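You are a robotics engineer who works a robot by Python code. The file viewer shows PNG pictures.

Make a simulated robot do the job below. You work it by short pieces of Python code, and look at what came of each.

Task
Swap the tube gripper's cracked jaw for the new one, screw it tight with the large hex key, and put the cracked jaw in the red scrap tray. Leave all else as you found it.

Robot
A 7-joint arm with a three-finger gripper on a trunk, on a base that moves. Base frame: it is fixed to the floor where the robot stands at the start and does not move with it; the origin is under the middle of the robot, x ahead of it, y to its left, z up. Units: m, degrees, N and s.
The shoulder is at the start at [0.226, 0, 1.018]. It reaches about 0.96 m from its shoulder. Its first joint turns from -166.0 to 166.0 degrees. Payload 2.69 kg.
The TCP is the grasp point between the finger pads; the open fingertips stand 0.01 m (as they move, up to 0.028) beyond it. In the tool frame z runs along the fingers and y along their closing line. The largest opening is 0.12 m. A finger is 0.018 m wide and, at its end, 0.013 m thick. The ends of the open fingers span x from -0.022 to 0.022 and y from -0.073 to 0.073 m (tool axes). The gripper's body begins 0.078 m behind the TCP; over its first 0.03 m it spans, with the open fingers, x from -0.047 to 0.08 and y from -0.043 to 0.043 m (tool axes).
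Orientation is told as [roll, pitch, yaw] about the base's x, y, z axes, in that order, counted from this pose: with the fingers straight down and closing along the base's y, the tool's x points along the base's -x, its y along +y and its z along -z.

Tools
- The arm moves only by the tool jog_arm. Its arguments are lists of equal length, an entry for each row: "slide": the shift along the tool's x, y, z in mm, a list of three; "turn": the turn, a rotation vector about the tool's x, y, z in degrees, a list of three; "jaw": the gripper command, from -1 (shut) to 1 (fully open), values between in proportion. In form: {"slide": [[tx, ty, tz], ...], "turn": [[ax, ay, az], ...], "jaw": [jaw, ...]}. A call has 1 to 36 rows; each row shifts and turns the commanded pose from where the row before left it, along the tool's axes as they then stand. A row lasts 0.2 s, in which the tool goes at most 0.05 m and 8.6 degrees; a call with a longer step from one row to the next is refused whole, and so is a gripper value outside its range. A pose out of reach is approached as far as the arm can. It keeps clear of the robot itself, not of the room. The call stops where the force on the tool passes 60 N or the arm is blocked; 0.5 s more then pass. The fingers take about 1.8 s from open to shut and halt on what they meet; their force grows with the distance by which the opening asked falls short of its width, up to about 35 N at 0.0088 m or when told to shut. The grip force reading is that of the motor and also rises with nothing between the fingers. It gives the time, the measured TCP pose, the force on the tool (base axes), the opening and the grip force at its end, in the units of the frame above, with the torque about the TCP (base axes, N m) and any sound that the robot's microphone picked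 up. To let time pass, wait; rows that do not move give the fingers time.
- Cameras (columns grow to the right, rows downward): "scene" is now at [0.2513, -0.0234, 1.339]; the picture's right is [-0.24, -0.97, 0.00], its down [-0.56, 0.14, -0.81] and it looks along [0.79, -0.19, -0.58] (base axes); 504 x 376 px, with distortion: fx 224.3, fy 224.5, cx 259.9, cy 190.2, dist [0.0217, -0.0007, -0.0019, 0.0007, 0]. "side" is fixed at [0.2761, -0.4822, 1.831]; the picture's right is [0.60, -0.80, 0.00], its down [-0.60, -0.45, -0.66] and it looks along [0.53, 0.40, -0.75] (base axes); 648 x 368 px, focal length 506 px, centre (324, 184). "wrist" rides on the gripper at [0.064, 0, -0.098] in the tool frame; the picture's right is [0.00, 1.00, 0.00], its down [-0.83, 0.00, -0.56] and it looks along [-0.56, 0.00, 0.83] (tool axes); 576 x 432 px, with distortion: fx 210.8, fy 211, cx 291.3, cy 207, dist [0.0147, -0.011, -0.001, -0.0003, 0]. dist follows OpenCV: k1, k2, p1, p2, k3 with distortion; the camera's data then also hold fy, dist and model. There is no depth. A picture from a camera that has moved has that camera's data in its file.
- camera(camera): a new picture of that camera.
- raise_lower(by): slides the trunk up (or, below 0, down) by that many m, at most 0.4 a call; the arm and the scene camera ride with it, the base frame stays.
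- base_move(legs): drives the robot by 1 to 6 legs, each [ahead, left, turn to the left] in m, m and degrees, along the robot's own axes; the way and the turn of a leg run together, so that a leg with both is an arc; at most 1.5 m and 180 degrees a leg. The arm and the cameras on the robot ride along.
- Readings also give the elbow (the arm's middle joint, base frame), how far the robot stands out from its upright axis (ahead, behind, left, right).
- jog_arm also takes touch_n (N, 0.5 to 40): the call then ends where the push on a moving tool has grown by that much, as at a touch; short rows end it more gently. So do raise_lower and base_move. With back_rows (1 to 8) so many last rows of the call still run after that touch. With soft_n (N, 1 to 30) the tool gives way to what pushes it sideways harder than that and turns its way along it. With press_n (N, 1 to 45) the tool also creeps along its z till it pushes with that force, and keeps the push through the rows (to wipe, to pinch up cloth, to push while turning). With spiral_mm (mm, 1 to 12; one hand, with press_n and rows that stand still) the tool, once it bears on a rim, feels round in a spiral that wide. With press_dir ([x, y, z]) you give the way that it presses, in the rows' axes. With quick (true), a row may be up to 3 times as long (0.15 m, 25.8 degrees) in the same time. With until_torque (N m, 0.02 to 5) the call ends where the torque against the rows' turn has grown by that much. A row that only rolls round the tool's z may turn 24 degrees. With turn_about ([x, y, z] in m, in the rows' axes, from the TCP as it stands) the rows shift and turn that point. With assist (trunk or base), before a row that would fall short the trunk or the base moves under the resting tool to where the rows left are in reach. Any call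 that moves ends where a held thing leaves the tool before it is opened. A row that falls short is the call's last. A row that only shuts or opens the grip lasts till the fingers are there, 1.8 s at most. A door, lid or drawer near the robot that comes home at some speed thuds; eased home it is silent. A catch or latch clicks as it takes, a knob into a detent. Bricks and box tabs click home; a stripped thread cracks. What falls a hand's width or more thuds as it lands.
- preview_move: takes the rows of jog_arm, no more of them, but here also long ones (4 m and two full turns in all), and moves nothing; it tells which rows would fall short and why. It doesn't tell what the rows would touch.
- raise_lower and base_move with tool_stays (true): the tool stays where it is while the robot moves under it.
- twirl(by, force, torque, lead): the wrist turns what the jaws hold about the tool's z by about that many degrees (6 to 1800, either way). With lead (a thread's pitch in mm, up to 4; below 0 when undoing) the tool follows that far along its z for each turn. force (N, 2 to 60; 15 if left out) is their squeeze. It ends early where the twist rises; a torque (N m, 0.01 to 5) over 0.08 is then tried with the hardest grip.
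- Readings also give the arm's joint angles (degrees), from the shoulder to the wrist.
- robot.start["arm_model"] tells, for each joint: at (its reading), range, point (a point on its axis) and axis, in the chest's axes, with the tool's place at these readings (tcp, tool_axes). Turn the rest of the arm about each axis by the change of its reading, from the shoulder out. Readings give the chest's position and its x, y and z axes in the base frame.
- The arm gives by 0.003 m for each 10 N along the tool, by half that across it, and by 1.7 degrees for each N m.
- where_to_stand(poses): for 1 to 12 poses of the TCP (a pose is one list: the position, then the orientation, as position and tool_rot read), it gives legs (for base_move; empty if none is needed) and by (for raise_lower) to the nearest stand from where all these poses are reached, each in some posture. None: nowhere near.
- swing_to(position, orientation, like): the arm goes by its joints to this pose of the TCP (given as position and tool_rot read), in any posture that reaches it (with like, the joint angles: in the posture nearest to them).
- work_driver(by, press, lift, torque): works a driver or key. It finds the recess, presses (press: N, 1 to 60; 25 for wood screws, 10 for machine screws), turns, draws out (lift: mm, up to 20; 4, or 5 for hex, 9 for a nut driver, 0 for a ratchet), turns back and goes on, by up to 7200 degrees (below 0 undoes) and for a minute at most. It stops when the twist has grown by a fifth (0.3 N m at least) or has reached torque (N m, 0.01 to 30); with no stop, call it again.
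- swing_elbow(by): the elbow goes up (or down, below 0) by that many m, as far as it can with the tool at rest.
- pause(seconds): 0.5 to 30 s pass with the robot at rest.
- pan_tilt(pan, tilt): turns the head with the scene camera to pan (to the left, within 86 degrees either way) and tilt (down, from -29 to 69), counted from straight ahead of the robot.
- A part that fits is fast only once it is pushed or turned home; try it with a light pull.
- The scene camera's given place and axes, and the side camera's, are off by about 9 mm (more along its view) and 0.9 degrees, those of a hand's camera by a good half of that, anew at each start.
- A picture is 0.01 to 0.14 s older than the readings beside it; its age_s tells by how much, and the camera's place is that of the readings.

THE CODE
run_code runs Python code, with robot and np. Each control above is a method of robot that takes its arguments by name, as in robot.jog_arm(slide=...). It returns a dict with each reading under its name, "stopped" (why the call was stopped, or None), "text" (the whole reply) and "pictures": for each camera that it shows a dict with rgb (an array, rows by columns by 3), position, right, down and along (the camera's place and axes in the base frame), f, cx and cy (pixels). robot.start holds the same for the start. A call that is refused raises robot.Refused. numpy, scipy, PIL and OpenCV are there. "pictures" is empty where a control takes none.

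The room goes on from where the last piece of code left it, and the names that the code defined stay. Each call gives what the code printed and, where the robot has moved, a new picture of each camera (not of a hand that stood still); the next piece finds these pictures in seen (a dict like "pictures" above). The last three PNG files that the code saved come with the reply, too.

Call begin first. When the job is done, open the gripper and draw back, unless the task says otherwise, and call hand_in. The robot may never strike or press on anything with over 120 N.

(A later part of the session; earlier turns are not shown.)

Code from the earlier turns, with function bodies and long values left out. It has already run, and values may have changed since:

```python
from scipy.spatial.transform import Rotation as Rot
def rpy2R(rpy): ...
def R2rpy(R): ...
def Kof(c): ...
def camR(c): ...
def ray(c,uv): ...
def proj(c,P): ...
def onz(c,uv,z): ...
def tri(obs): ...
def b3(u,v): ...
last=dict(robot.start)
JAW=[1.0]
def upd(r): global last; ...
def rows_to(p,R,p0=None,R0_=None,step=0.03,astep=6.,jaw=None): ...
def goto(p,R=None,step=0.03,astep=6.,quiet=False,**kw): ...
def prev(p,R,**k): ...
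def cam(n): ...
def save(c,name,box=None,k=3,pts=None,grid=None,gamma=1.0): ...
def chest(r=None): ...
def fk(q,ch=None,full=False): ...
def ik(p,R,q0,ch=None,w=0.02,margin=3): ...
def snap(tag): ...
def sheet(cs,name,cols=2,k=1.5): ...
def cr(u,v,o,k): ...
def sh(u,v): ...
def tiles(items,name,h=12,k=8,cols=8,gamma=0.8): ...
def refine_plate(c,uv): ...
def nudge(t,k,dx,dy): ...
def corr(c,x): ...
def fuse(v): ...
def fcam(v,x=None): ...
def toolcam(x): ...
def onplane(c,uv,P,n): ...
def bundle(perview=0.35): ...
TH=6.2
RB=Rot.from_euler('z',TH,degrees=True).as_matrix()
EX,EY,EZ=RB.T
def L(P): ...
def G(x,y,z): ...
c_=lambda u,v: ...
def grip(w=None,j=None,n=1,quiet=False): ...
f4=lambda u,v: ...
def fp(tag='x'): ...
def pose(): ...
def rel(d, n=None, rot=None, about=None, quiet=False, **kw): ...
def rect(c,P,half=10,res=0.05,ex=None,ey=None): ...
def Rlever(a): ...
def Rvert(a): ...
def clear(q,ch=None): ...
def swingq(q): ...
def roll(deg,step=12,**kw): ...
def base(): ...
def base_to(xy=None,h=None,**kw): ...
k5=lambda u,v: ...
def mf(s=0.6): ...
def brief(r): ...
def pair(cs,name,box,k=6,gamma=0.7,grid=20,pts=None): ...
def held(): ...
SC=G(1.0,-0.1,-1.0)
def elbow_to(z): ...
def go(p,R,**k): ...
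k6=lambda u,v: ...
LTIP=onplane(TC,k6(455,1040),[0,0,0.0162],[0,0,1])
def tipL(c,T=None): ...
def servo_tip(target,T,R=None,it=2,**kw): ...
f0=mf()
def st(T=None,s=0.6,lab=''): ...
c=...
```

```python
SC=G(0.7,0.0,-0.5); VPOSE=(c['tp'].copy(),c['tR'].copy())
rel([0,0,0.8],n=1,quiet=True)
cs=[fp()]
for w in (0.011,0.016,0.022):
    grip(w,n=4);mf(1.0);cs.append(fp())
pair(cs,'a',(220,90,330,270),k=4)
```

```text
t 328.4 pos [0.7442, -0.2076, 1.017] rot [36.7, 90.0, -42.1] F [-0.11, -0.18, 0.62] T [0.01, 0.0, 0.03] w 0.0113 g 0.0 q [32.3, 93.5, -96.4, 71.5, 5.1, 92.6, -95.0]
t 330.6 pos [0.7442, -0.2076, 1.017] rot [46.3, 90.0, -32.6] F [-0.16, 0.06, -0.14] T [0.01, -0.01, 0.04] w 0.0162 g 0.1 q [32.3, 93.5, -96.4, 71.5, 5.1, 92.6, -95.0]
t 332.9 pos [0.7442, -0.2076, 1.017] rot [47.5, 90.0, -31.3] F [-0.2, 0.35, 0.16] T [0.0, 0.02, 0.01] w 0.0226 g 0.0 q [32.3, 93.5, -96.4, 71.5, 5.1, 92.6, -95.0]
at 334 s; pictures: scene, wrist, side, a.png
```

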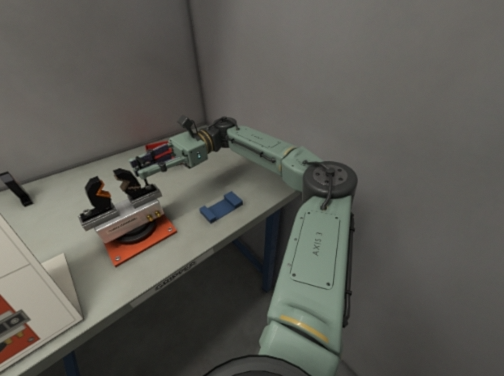

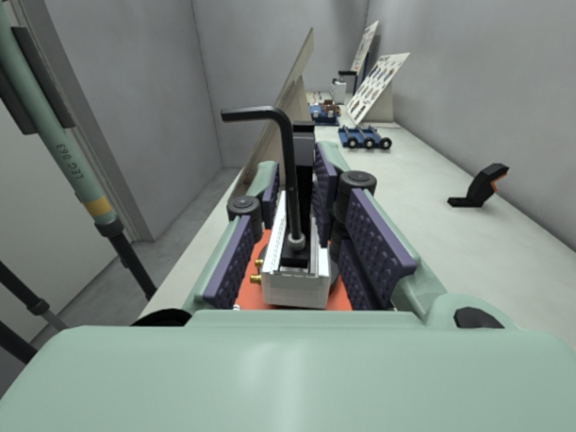

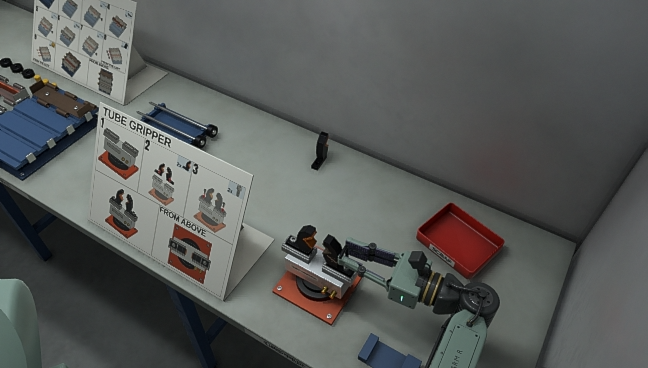

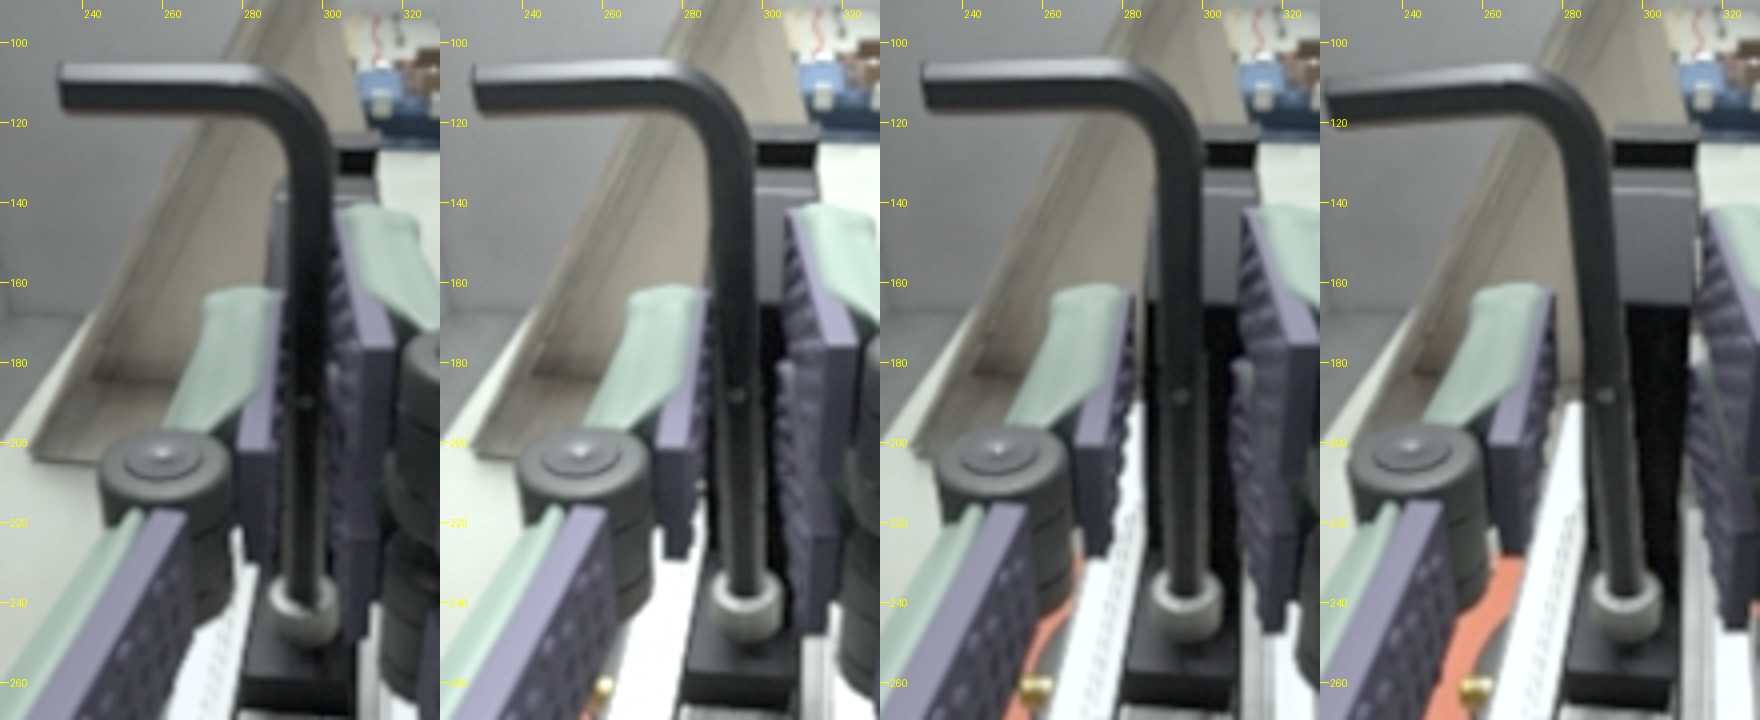

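```python
cs=[]
for s in (0.5,1,3,6):
    mf(s);cs.append(fp())
pair(cs,'a',(210,90,330,270),k=4)
```

```text
at 345 s; pictures: scene, wrist, side, a.png
```

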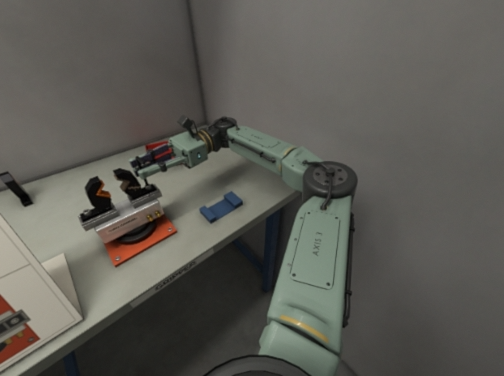

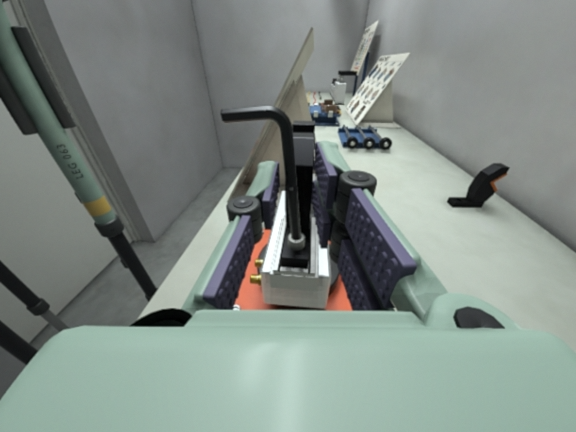

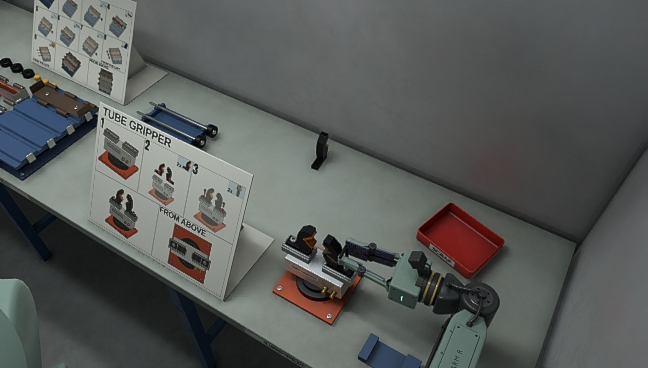

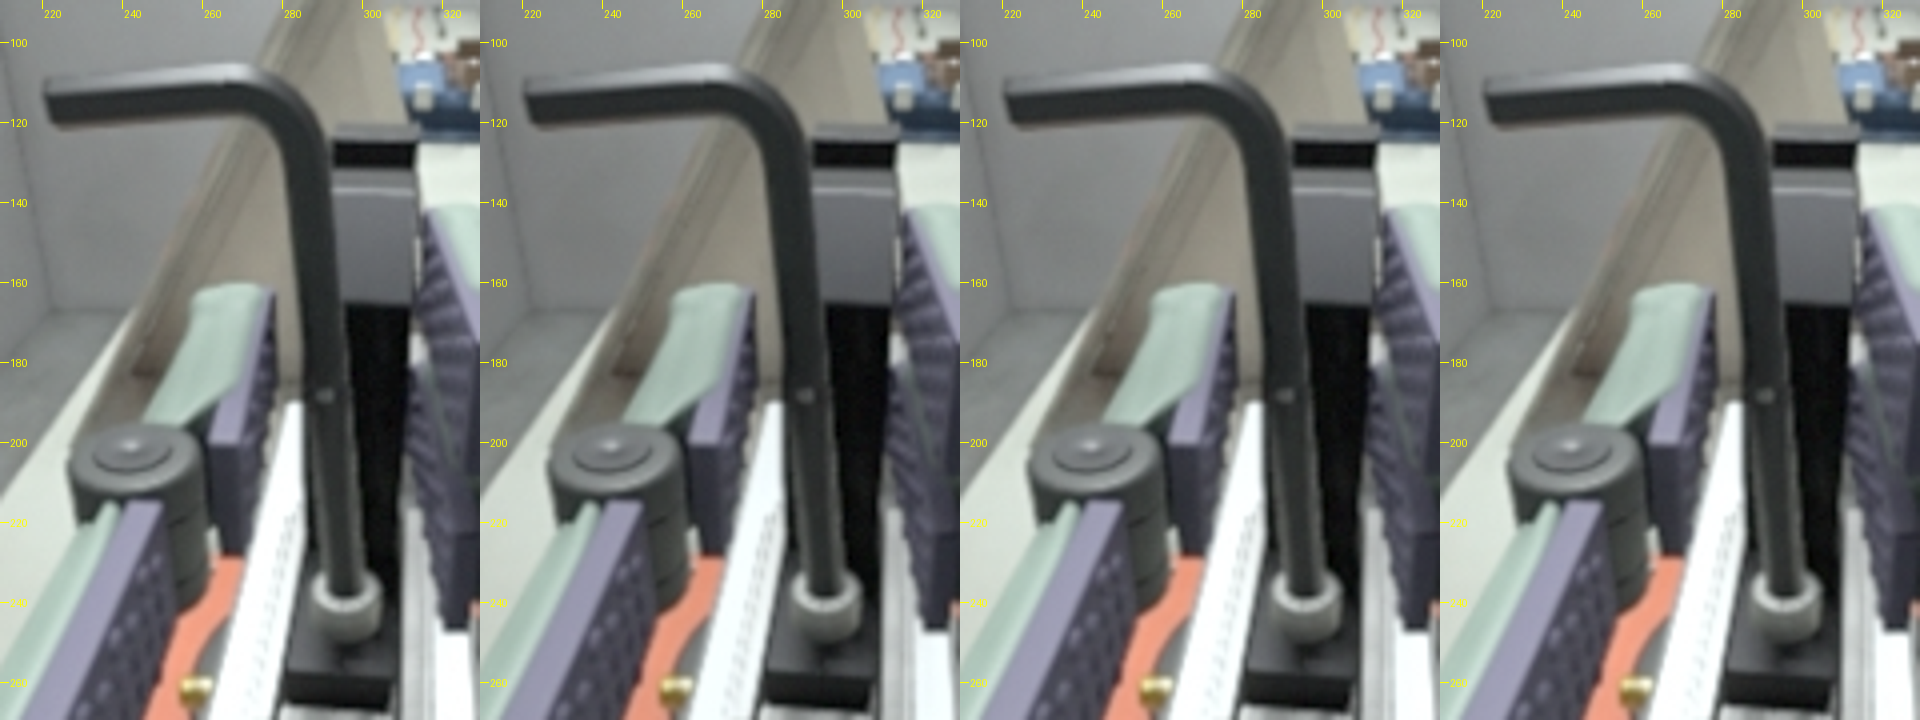

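```python
SIDEV=cs[-1]
rel(RB@[0,-50,0],n=8,quiet=True)
grip(0.03,n=2,quiet=True)
go(G(0,-110,95),Rot.from_rotvec(EX*40,degrees=True).as_matrix()@rpy2R([0,0,TH-90]),quiet=True);print(last['elbow'])
go(G(0,-90,130),[0,0,TH-130],quiet=True);print(last['elbow'])
r=go(G(-12,0,132),[0,0,TH-175]);print(last['elbow'])
c=fp();T1=c;save(c,'a',box=(220,90,380,260),k=6,grid=20,gamma=0.7,pts=proj(c,[SC,G(-5.3,0,86.6),G(-37.5,-2.8,84.5)]))
```

```text
[0.4167, -0.4267, 1.173]
[0.4217, -0.3836, 1.2216]
t 356.5 pos [0.7304, -0.1928, 1.1018] rot [0.1, 0.0, -168.5] F [1.1, 0.2, 0.2] T [-0.01, 0.03, 0.0] w 0.0304 g 0.1 q [23.1, 124.6, -78.4, 81.0, -56.6, 104.7, 24.2]
[0.4319, -0.3706, 1.2253]
at 356 s; pictures: scene, wrist, side, a.png
```

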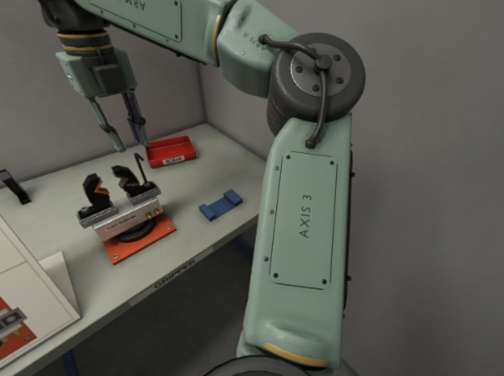

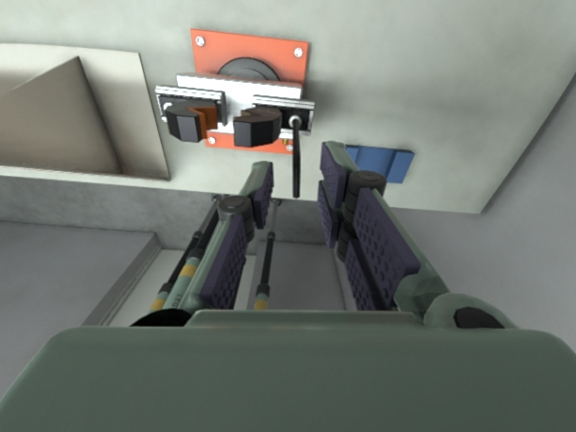

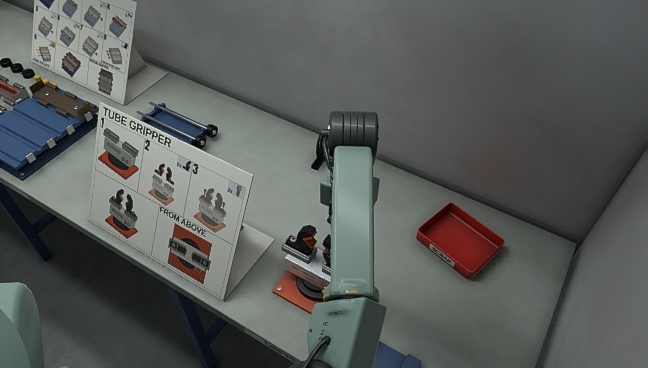

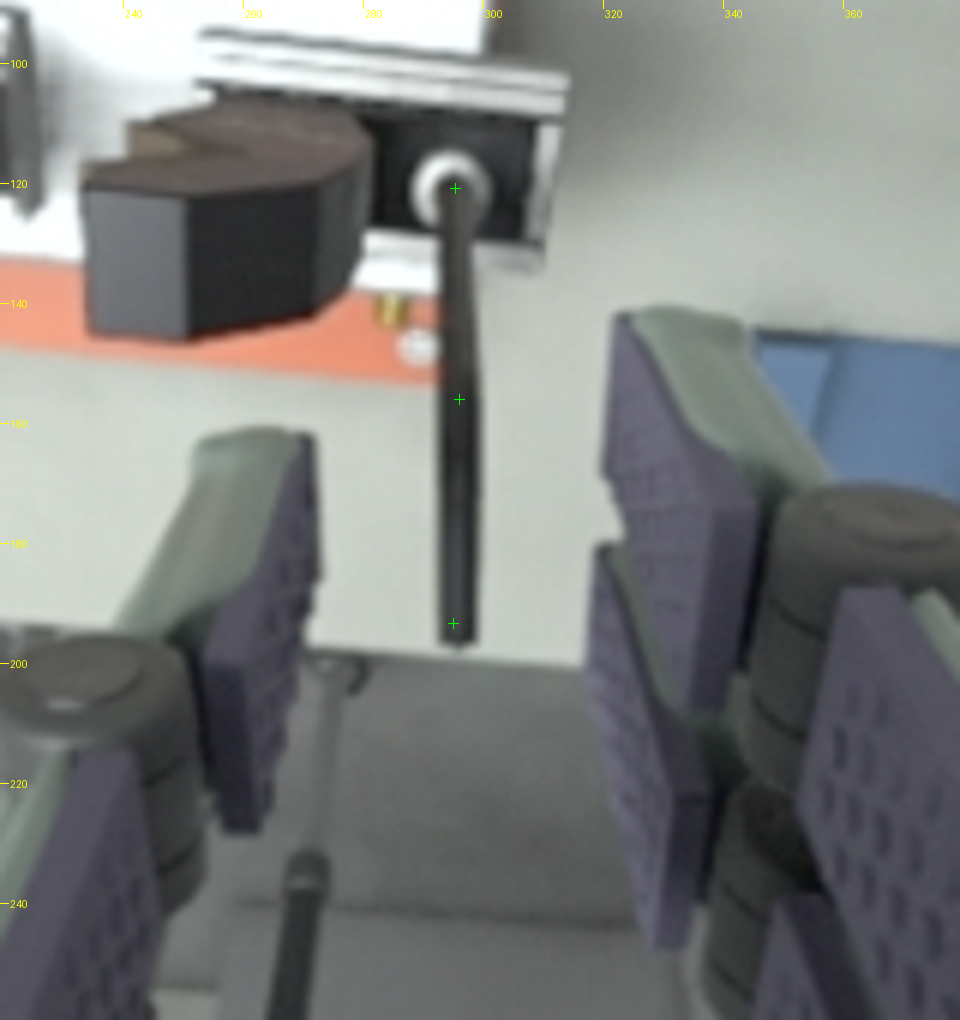

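```python
def dirL(a): return RB@np.array([np.cos(np.radians(a)),np.sin(np.radians(a)),0])
def Rtop(phi,lean=0,sgn=-1):
    # phi: local direction of the short arm; sgn=-1: short arm along tool -x
    x=sgn*dirL(phi);z=np.array([0,0,-1.]);R=np.array([x,np.cross(z,x),z]).T
    return Rot.from_rotvec(np.cross([0,0,1],dirL(phi))*lean,degrees=True).as_matrix()@R
TT=np.array([0.0065,0,0.098])
TIP0=G(0.7,0,-5.6)
Rg=Rtop(185,4.1);pg=TIP0-Rg@TT
go(pg+Rg@[0,0,-0.03],Rg,quiet=True)
c=servo_tip(TIP0,TT,Rg,touch_n=3);print(tipL(c,TT));cs=[c]
grip(0.012,n=3);cs.append(st(TT))
grip(0.002,n=4);cs.append(st(TT))
pair(cs,'a',(240,100,360,260),k=5)
```

```text
[ 0.6 -0.2 -5.1]
t 361.2 pos [0.7279, -0.1935, 1.0628] rot [0.3, 4.0, -168.4] F [-0.19, 0.0, -0.2] T [0.02, 0.04, 0.0] w 0.0124 g 0.0 q [26.0, 115.4, -71.9, 90.7, -65.7, 102.7, 30.3]
 tip [ 0.5  0.1 -5. ] F [ 0.1 -0.  -0.2] T [-0.02  0.    0.01] w 0.0124 g 0.2
t 363.4 pos [0.728, -0.1934, 1.0627] rot [0.3, 4.0, -168.4] F [0.36, 0.0, -0.2] T [0.04, 0.01, 0.0] w 0.0061 g 33.4 q [26.0, 115.4, -71.9, 90.6, -65.7, 102.7, 30.3]
 tip [ 0.7  0.1 -5. ] F [0.3 0.5 0. ] T [0.03 0.02 0.  ] w 0.0061 g 33.8
at 364 s; pictures: scene, wrist, side, a.png
```

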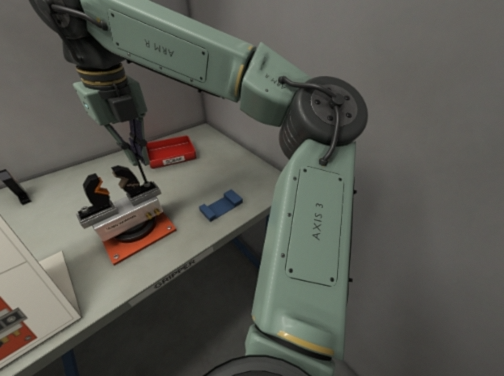

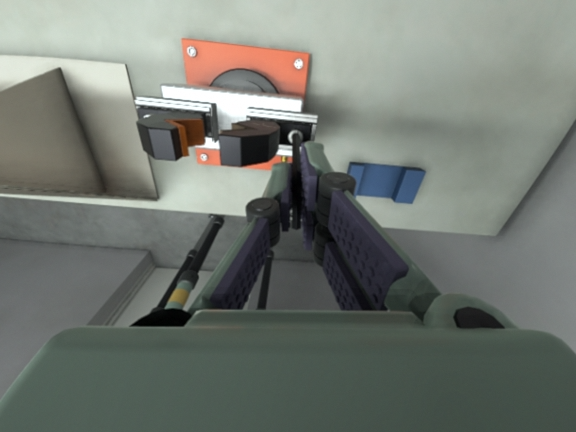

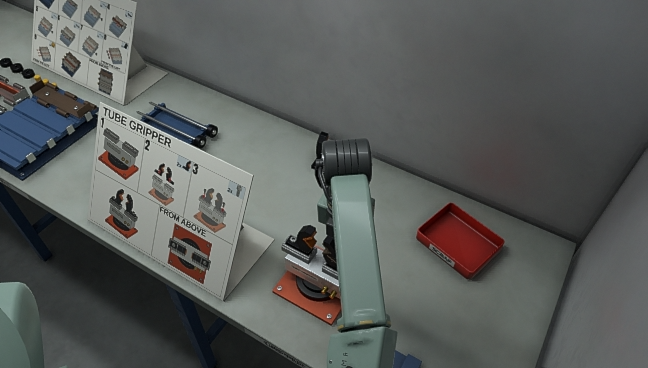

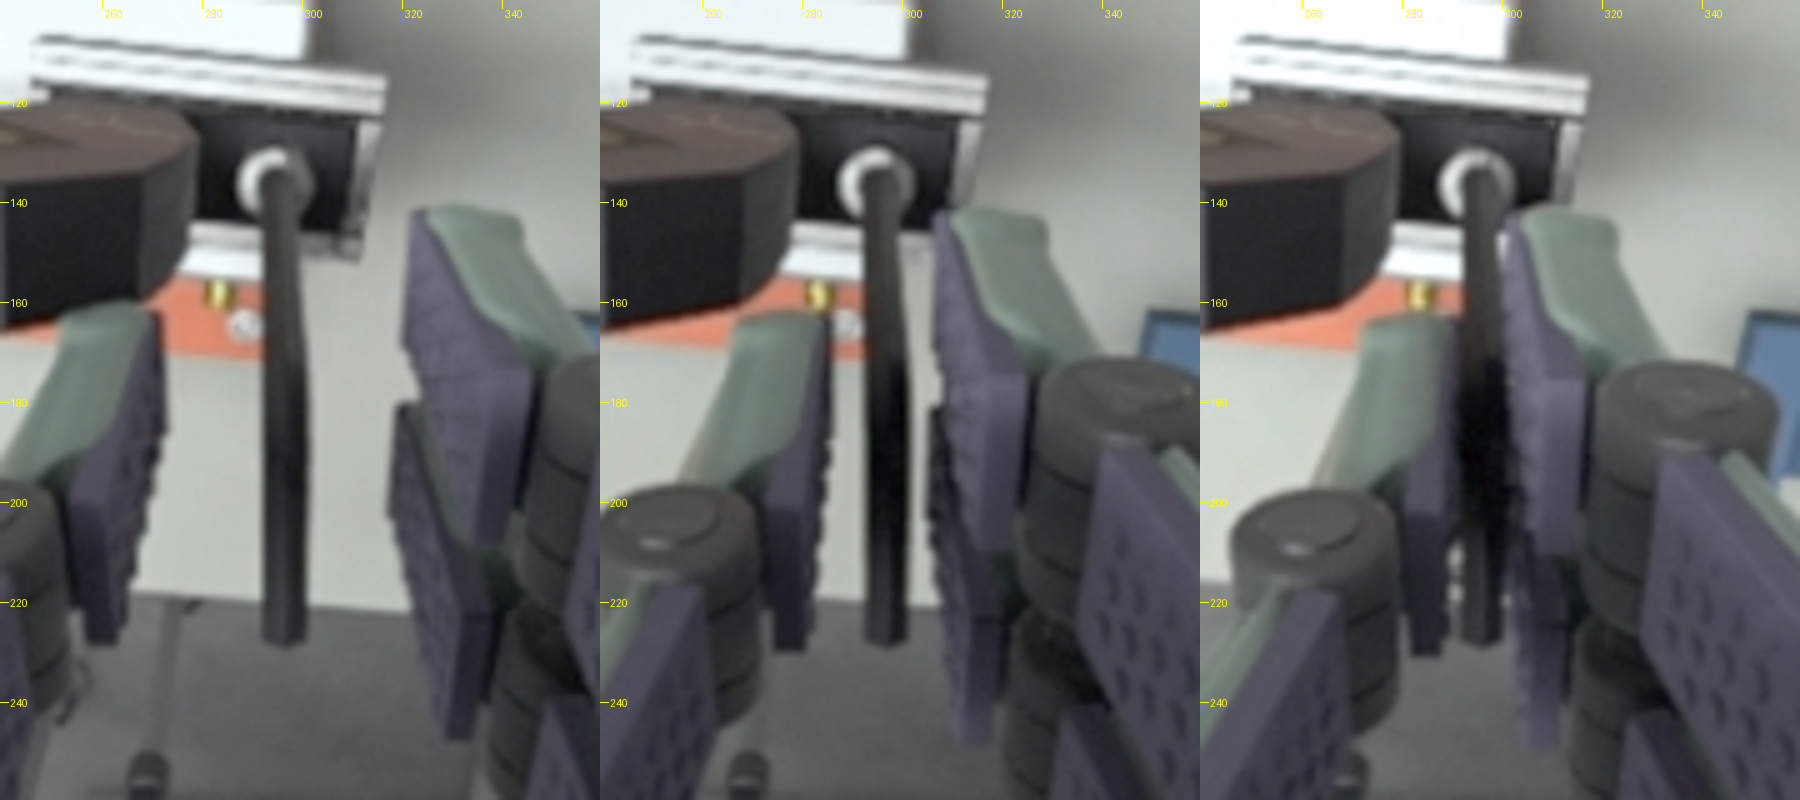

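```python
JAW[0]=-1.0
c=fp()
rot=Rot.from_matrix(Rtop(185)@c['tR'].T).as_rotvec(degrees=True)
rel([0,0,0],n=4,rot=rot,about=TT,quiet=True);c=st(TT,lab='upright')
rel([0,0,-1.5],n=2,quiet=True);c=st(TT,lab='press')
def phi_of(c,sgn=-1):
    d=RB.T@(sgn*c['tR'][:,0]);return np.degrees(np.arctan2(d[1],d[0]))%360
def turnz(deg,n=None,T=None,dz=0,**kw):
    # deg>0: anticlockwise seen from above, about the vertical through tool point T
    return rel([0,0,dz],n=n or int(max(1,abs(deg)/2)),rot=[0,0,deg],about=TT if T is None else T,quiet=True,**kw)
for i in range(8):
    turnz(1.5,n=2);c=st(TT,lab='phi %.1f'%phi_of(c))
    if abs(last['torque'][2])>0.45: break
save(c,'a',box=(240,100,360,260),k=5,grid=20,gamma=0.7)
```

```text
upright tip [ 1.4 -0.5 -5.2] F [-1.2  0.2 -0.1] T [0.03 0.09 0.02] w 0.0061 g 33.7
press tip [ 0.9 -0.1 -5.5] F [-0.5  0.3  2.6] T [ 0.02  0.03 -0.02] w 0.0061 g 33.8
phi 185.0 tip [ 1.1 -0.  -5.3] F [-1.3  0.9  2.4] T [0.08 0.11 0.02] w 0.0061 g 34.1
phi 186.4 tip [ 1.1 -0.2 -6. ] F [-1.   0.8  2.4] T [0.09 0.11 0.02] w 0.0061 g 34.4
phi 187.9 tip [ 1.2 -0.2 -5.7] F [-1.4  1.   2.3] T [0.06 0.13 0.02] w 0.0061 g 34.4
phi 189.4 tip [ 0.3  0.2 -5.6] F [-1.   1.3  2.1] T [ 0.1   0.14 -0.05] w 0.0061 g 33.7
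phi 190.7 tip [ 0.7  0.1 -5.4] F [-0.4  1.5  3.1] T [ 0.04  0.14 -0.09] w 0.0061 g 34.4
phi 192.2 tip [ 0.8  0.4 -5.7] F [0.  0.7 3.4] T [ 0.06  0.08 -0.1 ] w 0.0061 g 34.0
phi 193.6 tip [ 1.1  0.7 -5.8] F [0.4 0.1 3.2] T [ 0.08 -0.04 -0.11] w 0.0061 g 33.6
phi 195.2 tip [ 1.1  0.4 -5.2] F [0.5 0.3 3.2] T [-0.02 -0.01 -0.1 ] w 0.0061 g 34.1
at 376 s; pictures: scene, wrist, side, a.png
```

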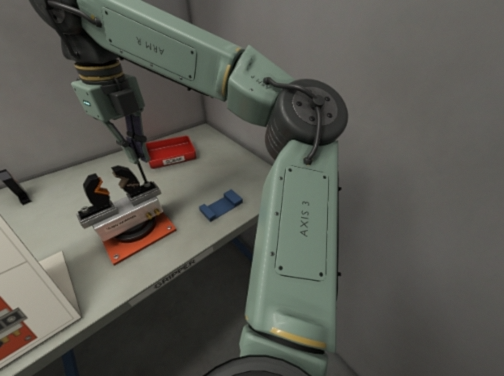

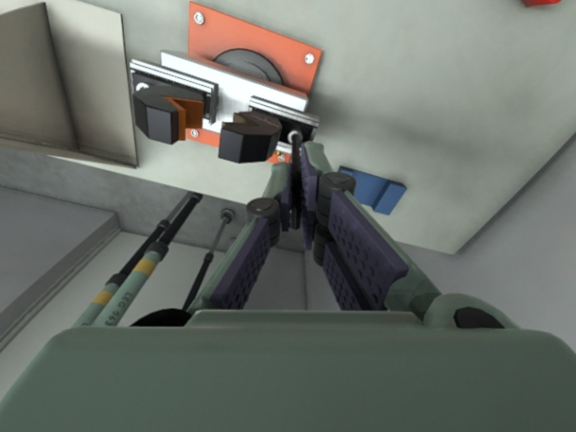

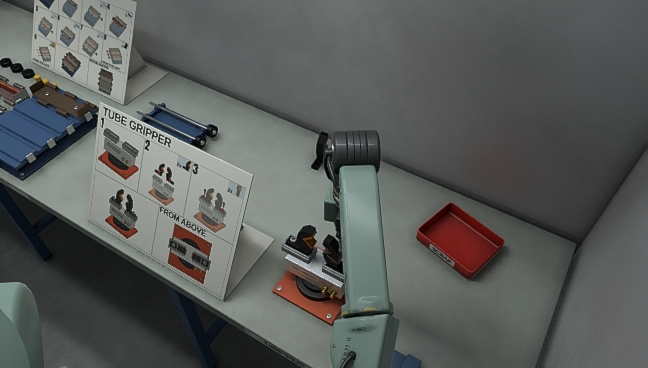

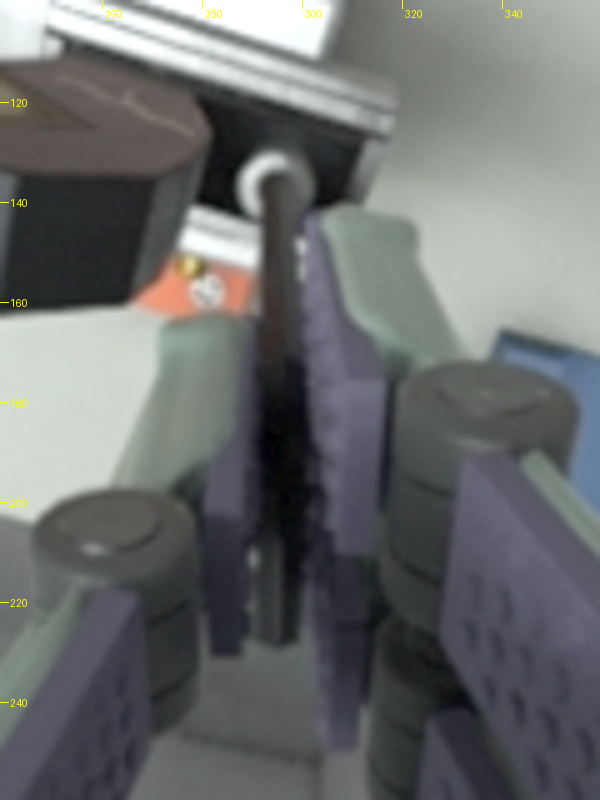

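```python
cs=[c]
for i in range(9):
    turnz(2.5,n=2);c=st(TT,lab='phi %.1f'%(phi_of(c)+2.5))
    if i%3==2: cs.append(c)
    if abs(last['torque'][2])>0.45 or last['gripper_width']>0.0075: cs.append(c);break
pair(cs,'a',(260,110,330,260),k=6)
```

```text
phi 199.0 tip [ 1.5 -0.2 -5.5] F [0.2 0.  3.2] T [ 0.01 -0.02 -0.11] w 0.0061 g 33.9
phi 201.6 tip [ 1.5  0.1 -5.6] F [-0.6  0.9  3.2] T [ 0.07  0.11 -0.08] w 0.0061 g 33.7
phi 204.1 tip [ 1.6  0.2 -5.3] F [-1.2  1.3  2.4] T [ 0.05  0.11 -0.08] w 0.0061 g 34.7
phi 206.6 tip [ 1.6  0.5 -5.4] F [-1.2  0.7  4.7] T [ 0.06  0.13 -0.06] w 0.0061 g 34.2
phi 209.2 tip [ 1.7  0.  -5.5] F [-0.5  0.7  2.8] T [ 0.05  0.09 -0.06] w 0.0061 g 34.0
phi 211.6 tip [ 1.5 -0.  -4.9] F [ 0.7 -0.   3. ] T [ 0.02 -0.02 -0.04] w 0.0061 g 34.7
phi 214.2 tip [ 2.1  0.2 -5.5] F [0.6 0.2 3.2] T [-0.   -0.04 -0.03] w 0.0061 g 34.0
phi 216.7 tip [ 1.6 -0.1 -5.1] F [-1.6  0.7  3.7] T [ 0.05  0.06 -0.04] w 0.0061 g 34.4
phi 219.4 tip [ 1.5  0.2 -5.7] F [-1.5  0.6  3.3] T [ 0.07  0.07 -0.05] w 0.0061 g 34.0
at 387 s; pictures: scene, wrist, side, a.png
```

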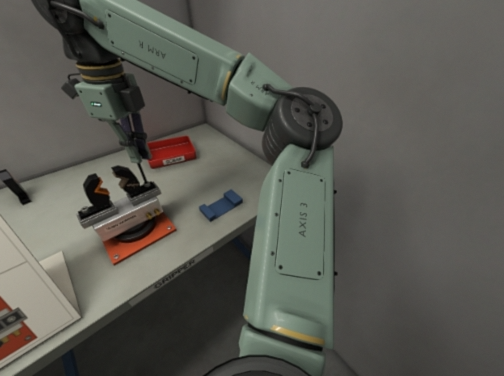

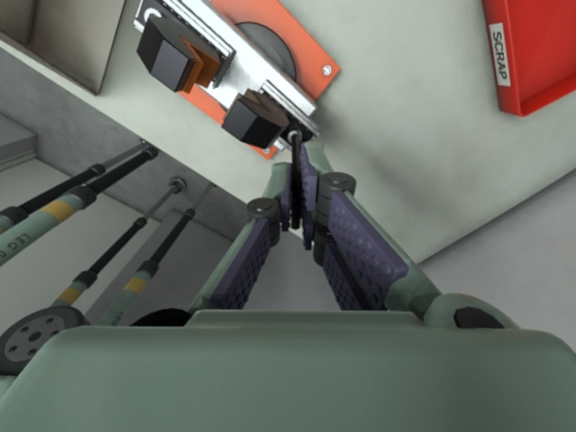

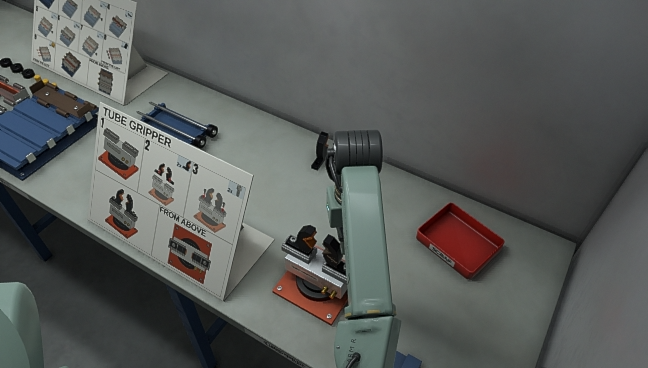

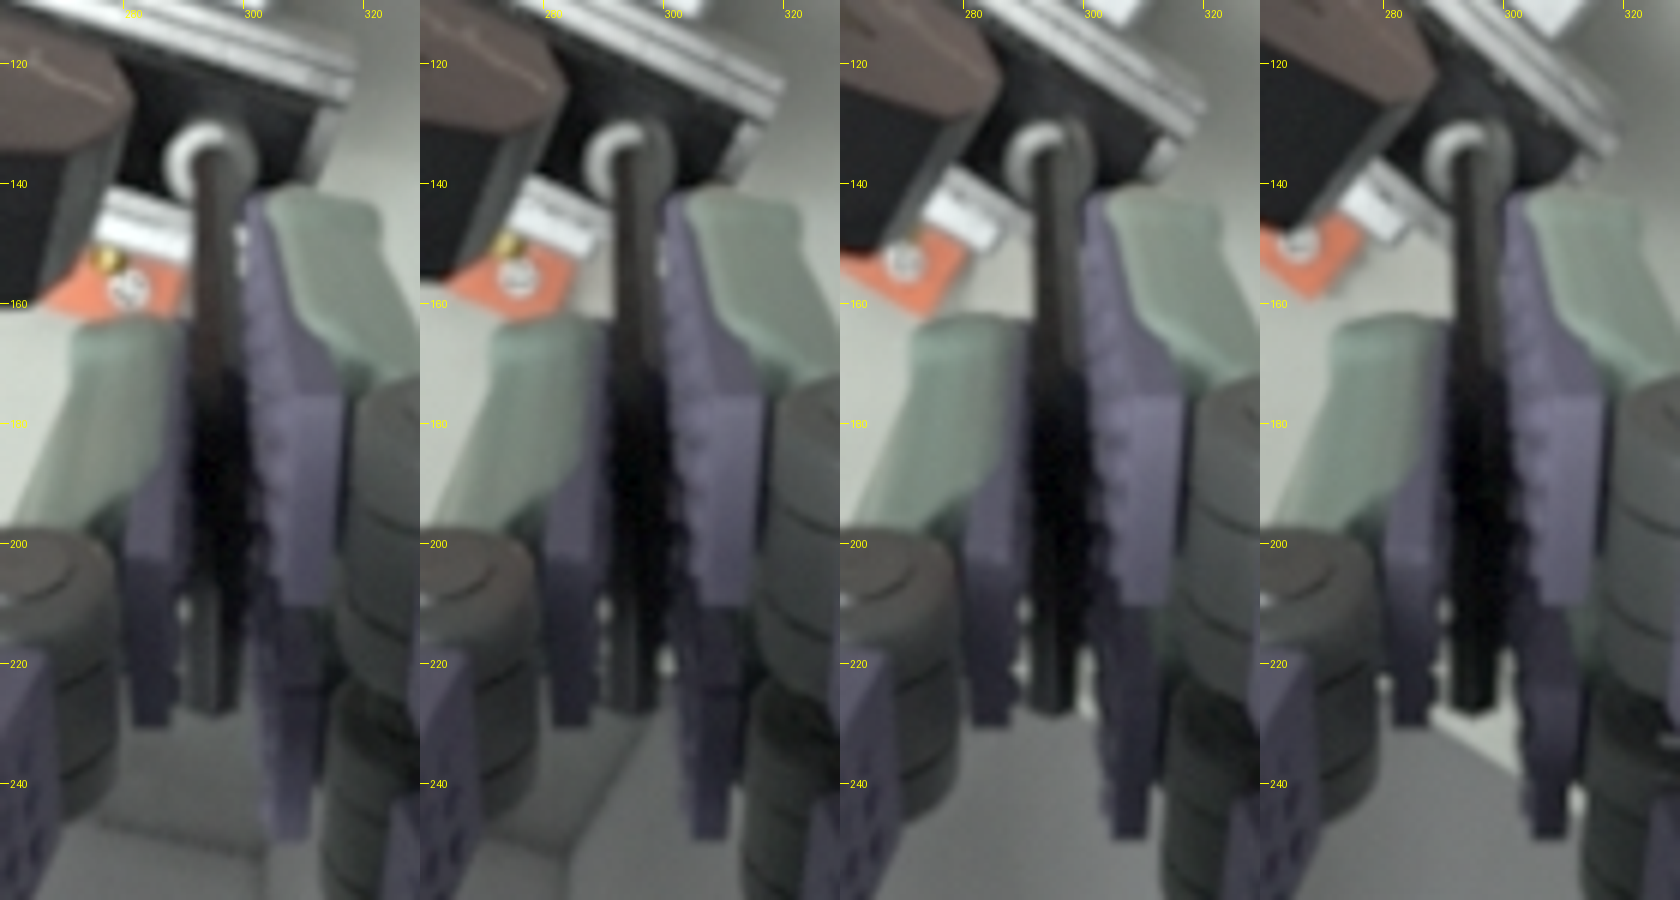

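```python
def tq(n=4):
    ts=[];fs=[]
    for i in range(n):
        fs.append(mf(0.5));ts.append(last['torque'])
    return np.mean(fs,0),np.mean(ts,0)
def axis_torque(c,T,f,t): return t[2]-np.cross(c['tR']@T,f)[2]
CURVE=[]
for i in range(13):
    r=turnz(-4,n=3);t_end=r['torque'][2];f,t=tq(3);c=fp();a=axis_torque(c,TT,f,t)
    CURVE.append((phi_of(c),a));print('phi %.1f'%phi_of(c),'Tz end',t_end,'rest %.3f'%a,(RB.T@f).round(1),last['gripper_width'],tipL(c,TT))
    if a>0.3: break
```

```text
phi 215.4 Tz end 0.0 rest -0.023 [-0.5  0.8  3.4] 0.0061 [ 1.5  0.3 -4.7]
phi 211.6 Tz end 0.04 rest -0.022 [-0.2  0.7  3.1] 0.0061 [ 1.  -0.1 -5.9]
phi 207.7 Tz end 0.06 rest 0.025 [-0.2  0.7  2.7] 0.0061 [ 1.7 -0.1 -5.7]
phi 203.5 Tz end 0.08 rest 0.029 [-0.4  0.5  3. ] 0.0061 [ 1.9  0.6 -5.8]
phi 199.7 Tz end 0.05 rest 0.074 [0.5 0.  3.4] 0.0061 [ 0.9  1.  -5.8]
phi 195.6 Tz end 0.1 rest 0.090 [0.7 0.2 3.1] 0.0061 [ 0.4  0.3 -4.9]
phi 191.8 Tz end 0.12 rest 0.071 [0.6 0.5 2.8] 0.0061 [ 1.   0.2 -5.1]
phi 187.7 Tz end 0.15 rest 0.091 [ 0.3 -0.1  3.3] 0.0061 [ 1.2  0.4 -5.7]
phi 183.8 Tz end 0.16 rest 0.125 [ 0.7 -0.2  3.5] 0.0061 [ 1.2  0.8 -5.7]
phi 179.8 Tz end 0.15 rest 0.161 [ 0.9 -0.1  3.1] 0.0061 [ 1.1  0.4 -5.5]
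phi 175.8 Tz end 0.19 rest 0.172 [ 0.7 -0.3  2.9] 0.0061 [ 1.3  0.6 -5.1]
phi 171.8 Tz end 0.18 rest 0.176 [ 1.3 -0.1  3.3] 0.0061 [ 1.1 -0.2 -5.6]
phi 168.1 Tz end 0.24 rest 0.205 [ 0.4 -0.9  3.2] 0.0061 [ 1.3  0.6 -5.8]
at 418 s; pictures: scene, wrist, side
```

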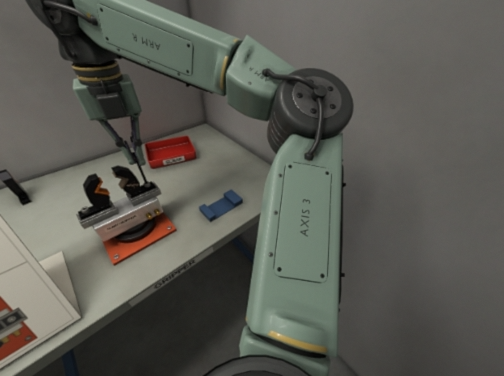

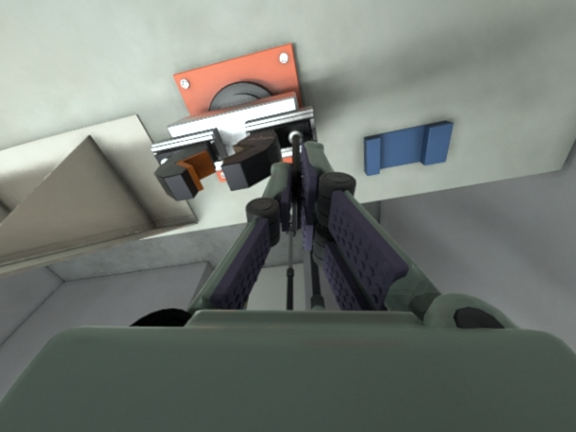

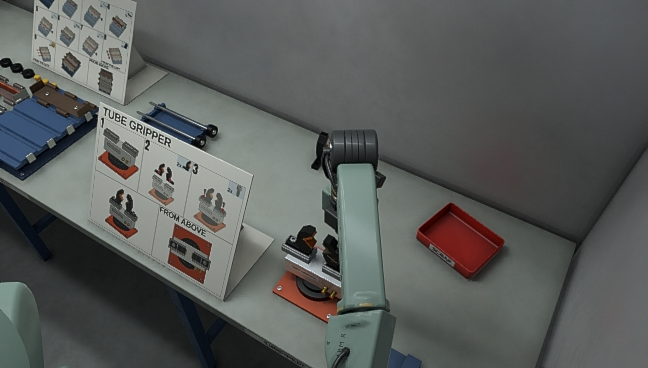

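```python
PITCH=1.25
AXIS=G(1.0,0.2,0)
def state(lab='',pr=True):
    f=mf(0.5);c=fp();t=np.array(last['torque']);c['F']=f;c['Tz']=axis_torque(c,TT,f,t);c['phi']=phi_of(c);c['tip']=tipL(c,TT)
    tilt=np.degrees(RB.T@c['tR'][:,2])[:2]
    if pr: print(lab,'phi %.1f'%c['phi'],'tip',c['tip'],'F',(RB.T@f).round(1),'Tz %.2f'%c['Tz'],'tilt',tilt.round(1),'w',last['gripper_width'],'q',np.round(last['joint angles']).astype(int))
    return c
def chunk(c,deg,press=3.0,lead=True,step=4,**kw):
    # one piece of a stroke: corrects side force, press and tilt on the way
    f=c['F'];d=np.zeros(3)
    d[:2]=np.clip(f[:2]*0.15,-0.6,0.6)
    d[2]=np.clip((f[2]-press)*0.2,-1.0,1.0)+(PITCH*deg/360 if lead else 0)
    tl=np.degrees(np.cross(c['tR'][:,2],[0,0,-1.]))
    if np.linalg.norm(tl)>0.45: rel([0,0,0],n=1,rot=tl*0.7,about=TT,quiet=True)
    return rel(d,n=int(max(1,np.ceil(abs(deg)/step))),rot=[0,0,deg],about=TT,quiet=True,**kw)
c=state('start')
for i in range(4):
    r=chunk(c,48.5);c=state()
    if r['stopped'] or np.linalg.norm(c['F'])>12: break
save(c,'a',box=(240,100,360,260),k=5,grid=20,gamma=0.7)
```

```text
start phi 168.1 tip [ 1.3  0.6 -5.8] F [-0.1 -0.5  3.3] Tz 0.15 tilt [0.1 0.2] w 0.0061 q [ 23 117 -76  86 -63 104  45]
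 phi 216.1 tip [ 1.8  0.2 -5.4] F [-0.2  1.1  3.3] Tz -0.08 tilt [-0.2  0. ] w 0.0061 q [ 21 112 -71  85 -68 109  -1]
 phi 264.4 tip [ 1.9  0.5 -6.4] F [-1.4  1.7  3.5] Tz -0.03 tilt [-0.2 -0.2] w 0.0061 q [ 20 111 -70  83 -70 112 -50]
 phi 313.0 tip [ 0.5  0.8 -6.2] F [-2.   2.1  2.3] Tz -0.03 tilt [-0.  -0.4] w 0.0061 q [ 20 112 -71  83 -70 110 -99]
 phi 1.9 tip [ 0.2  0.8 -5.7] F [-1.8  0.4  3.4] Tz -0.02 tilt [-0.1 -0.3] w 0.0061 q [  18  111  -70   82  -71  112 -147]
at 432 s; pictures: scene, wrist, side, a.png
```

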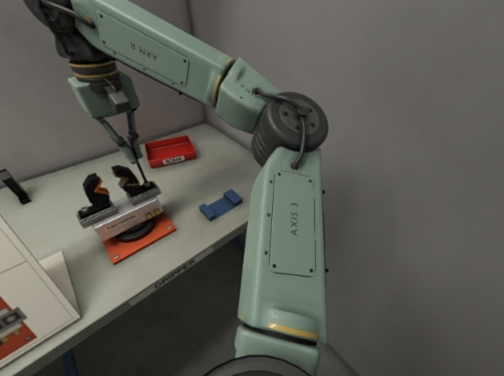

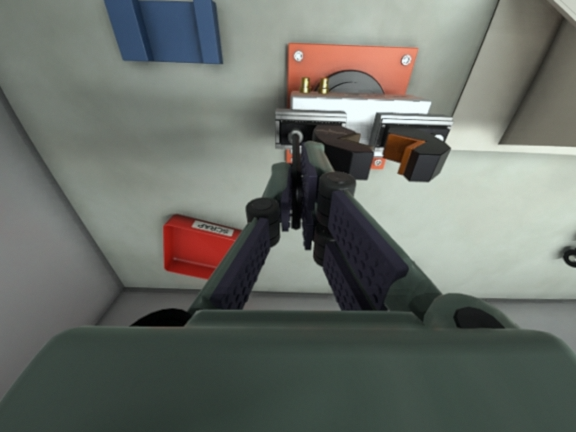

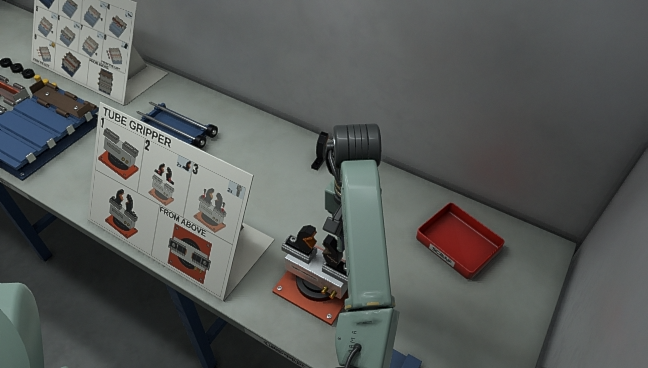

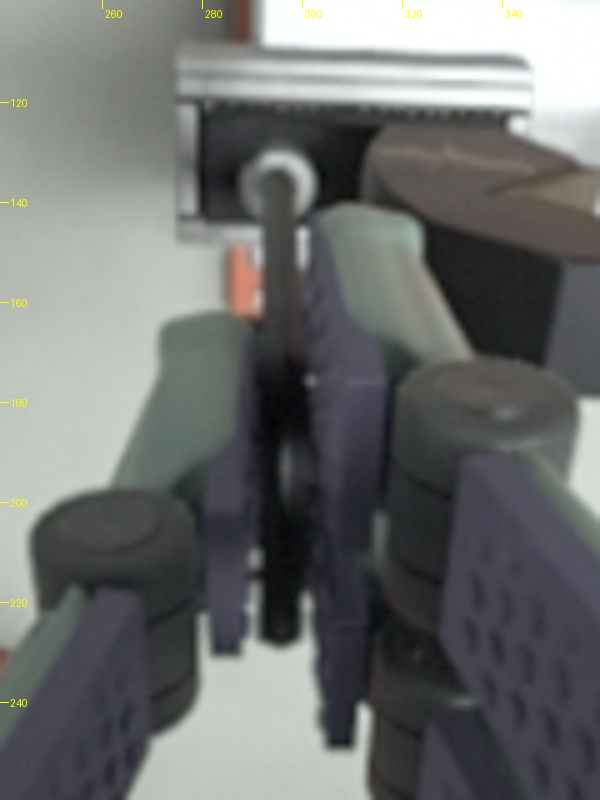

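```python
ZFLOOR=[-5.6]
def insert(xy,zfloor,phi,tries=8,pr=True):
    # xy: local socket centre; zfloor: local z of the tip when seated
    Rw=Rtop(phi)
    c=servo_tip(G(xy[0],xy[1],zfloor+7.0),TT,Rw)
    offs=[(0,0,0),(0,0,5),(0,0,-5),(.8,0,0),(-.8,0,0),(0,.8,0),(0,-.8,0),(0,0,10),(0,0,-10),(0,0,20),(0,0,-20),(0,0,30)]
    for k in range(tries):
        if k:
            o=offs[k];rel([0,0,2.0],n=2,quiet=True);servo_tip(G(xy[0]+o[0],xy[1]+o[1],zfloor+7.0),TT,Rtop(phi+o[2]))
        n=14;p,R=pose()
        r=upd(robot.jog_arm(slide=[(R.T@[0,0,-0.7]).tolist()]*n,turn=[[0,0,0]]*n,jaw=[JAW[0]]*n,touch_n=4.0))
        c=state('  ins%d'%k,pr)
        if c['tip'][2]>zfloor+1.8:
            for j in range(3):
                rel([c['F'][0]*.2,c['F'][1]*.2,-0.7],n=1,quiet=True);c=state('    push',pr)
                if c['F'][2]>5 or c['tip'][2]<zfloor+1.8: break
            if c['tip'][2]<zfloor+3.5 and c['F'][2]<4:
                r=upd(robot.jog_arm(slide=[(R.T@[0,0,-0.7]).tolist()]*6,turn=[[0,0,0]]*6,jaw=[JAW[0]]*6,touch_n=4.0));c=state('    on',pr)
        if c['tip'][2]<zfloor+1.8: return c
    raise RuntimeError('not in')
def out_and_back(c,back,unload):
    turnz(unload,n=2)
    rel([0,0,8.5],n=4,quiet=True)
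    c=state('  out',False)
    if np.linalg.norm(c['F'])>2.5: raise RuntimeError('force after lift %s'%c['F'])
    n=int(np.ceil(abs(back)/8.4));r=turnz(back,n=n)
    if r['stopped'] or 'out of reach' in r['text']: raise RuntimeError(r['text'])
out_and_back(c,-300,-5)
c=state('back')
c=insert((0.9,0.4),-5.3,56.9)
save(c,'a',box=(240,100,360,260),k=5,grid=20,gamma=0.7)
```

```text
back phi 56.9 tip [1.1 0.  1.6] F [-0.   0.2  0.1] Tz -0.03 tilt [0.7 0.2] w 0.0061 q [ 22 120 -78  83 -61 103 155]
  ins0 phi 56.8 tip [-0.3  1.  -0. ] F [-0.5  0.1  0.1] Tz 0.00 tilt [-0.   0.1] w 0.0061 q [ 21 120 -79  83 -61 103 155]
    push phi 56.8 tip [ 0.1  0.7 -0.4] F [-0.6  0.6  2.6] Tz 0.01 tilt [-0.1  0.2] w 0.0061 q [ 21 120 -79  83 -61 103 155]
    push phi 56.8 tip [ 0.1  0.5 -0.1] F [-0.4  0.3  2.5] Tz 0.01 tilt [0.1 0.1] w 0.0061 q [ 21 120 -79  83 -61 103 155]
    push phi 56.8 tip [0.6 1.2 0.3] F [ 0.3 -0.1  4.7] Tz -0.02 tilt [0.1 0.1] w 0.0061 q [ 21 120 -79  83 -61 103 155]
  ins1 phi 62.1 tip [ 1.8  0.5 -0.3] F [ 0.3 -0.2  0.5] Tz 0.03 tilt [0.  0.2] w 0.0061 q [ 21 119 -78  83 -61 104 150]
    push phi 62.1 tip [ 1.7  0.1 -0.4] F [ 0.3 -0.4  2.5] Tz -0.05 tilt [0.1 0.2] w 0.0061 q [ 21 119 -78  83 -61 104 150]
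    push phi 62.1 tip [ 1.3  0.5 -0.6] F [ 0.3 -0.1  3.9] Tz 0.04 tilt [0.2 0.2] w 0.0061 q [ 21 119 -78  83 -61 103 150]
    push phi 62.1 tip [ 1.5  0.5 -0.5] F [-0.1 -0.2  4.5] Tz 0.02 tilt [0.2 0.2] w 0.0061 q [ 21 119 -78  83 -61 103 150]
  ins2 phi 51.7 tip [-0.3 -0.2 -4.9] F [ 0.1 -0.3  0.1] Tz -0.01 tilt [-0.4 -0.2] w 0.0061 q [ 21 121 -80  83 -60 102 160]
at 462 s; pictures: scene, wrist, side, a.png
```

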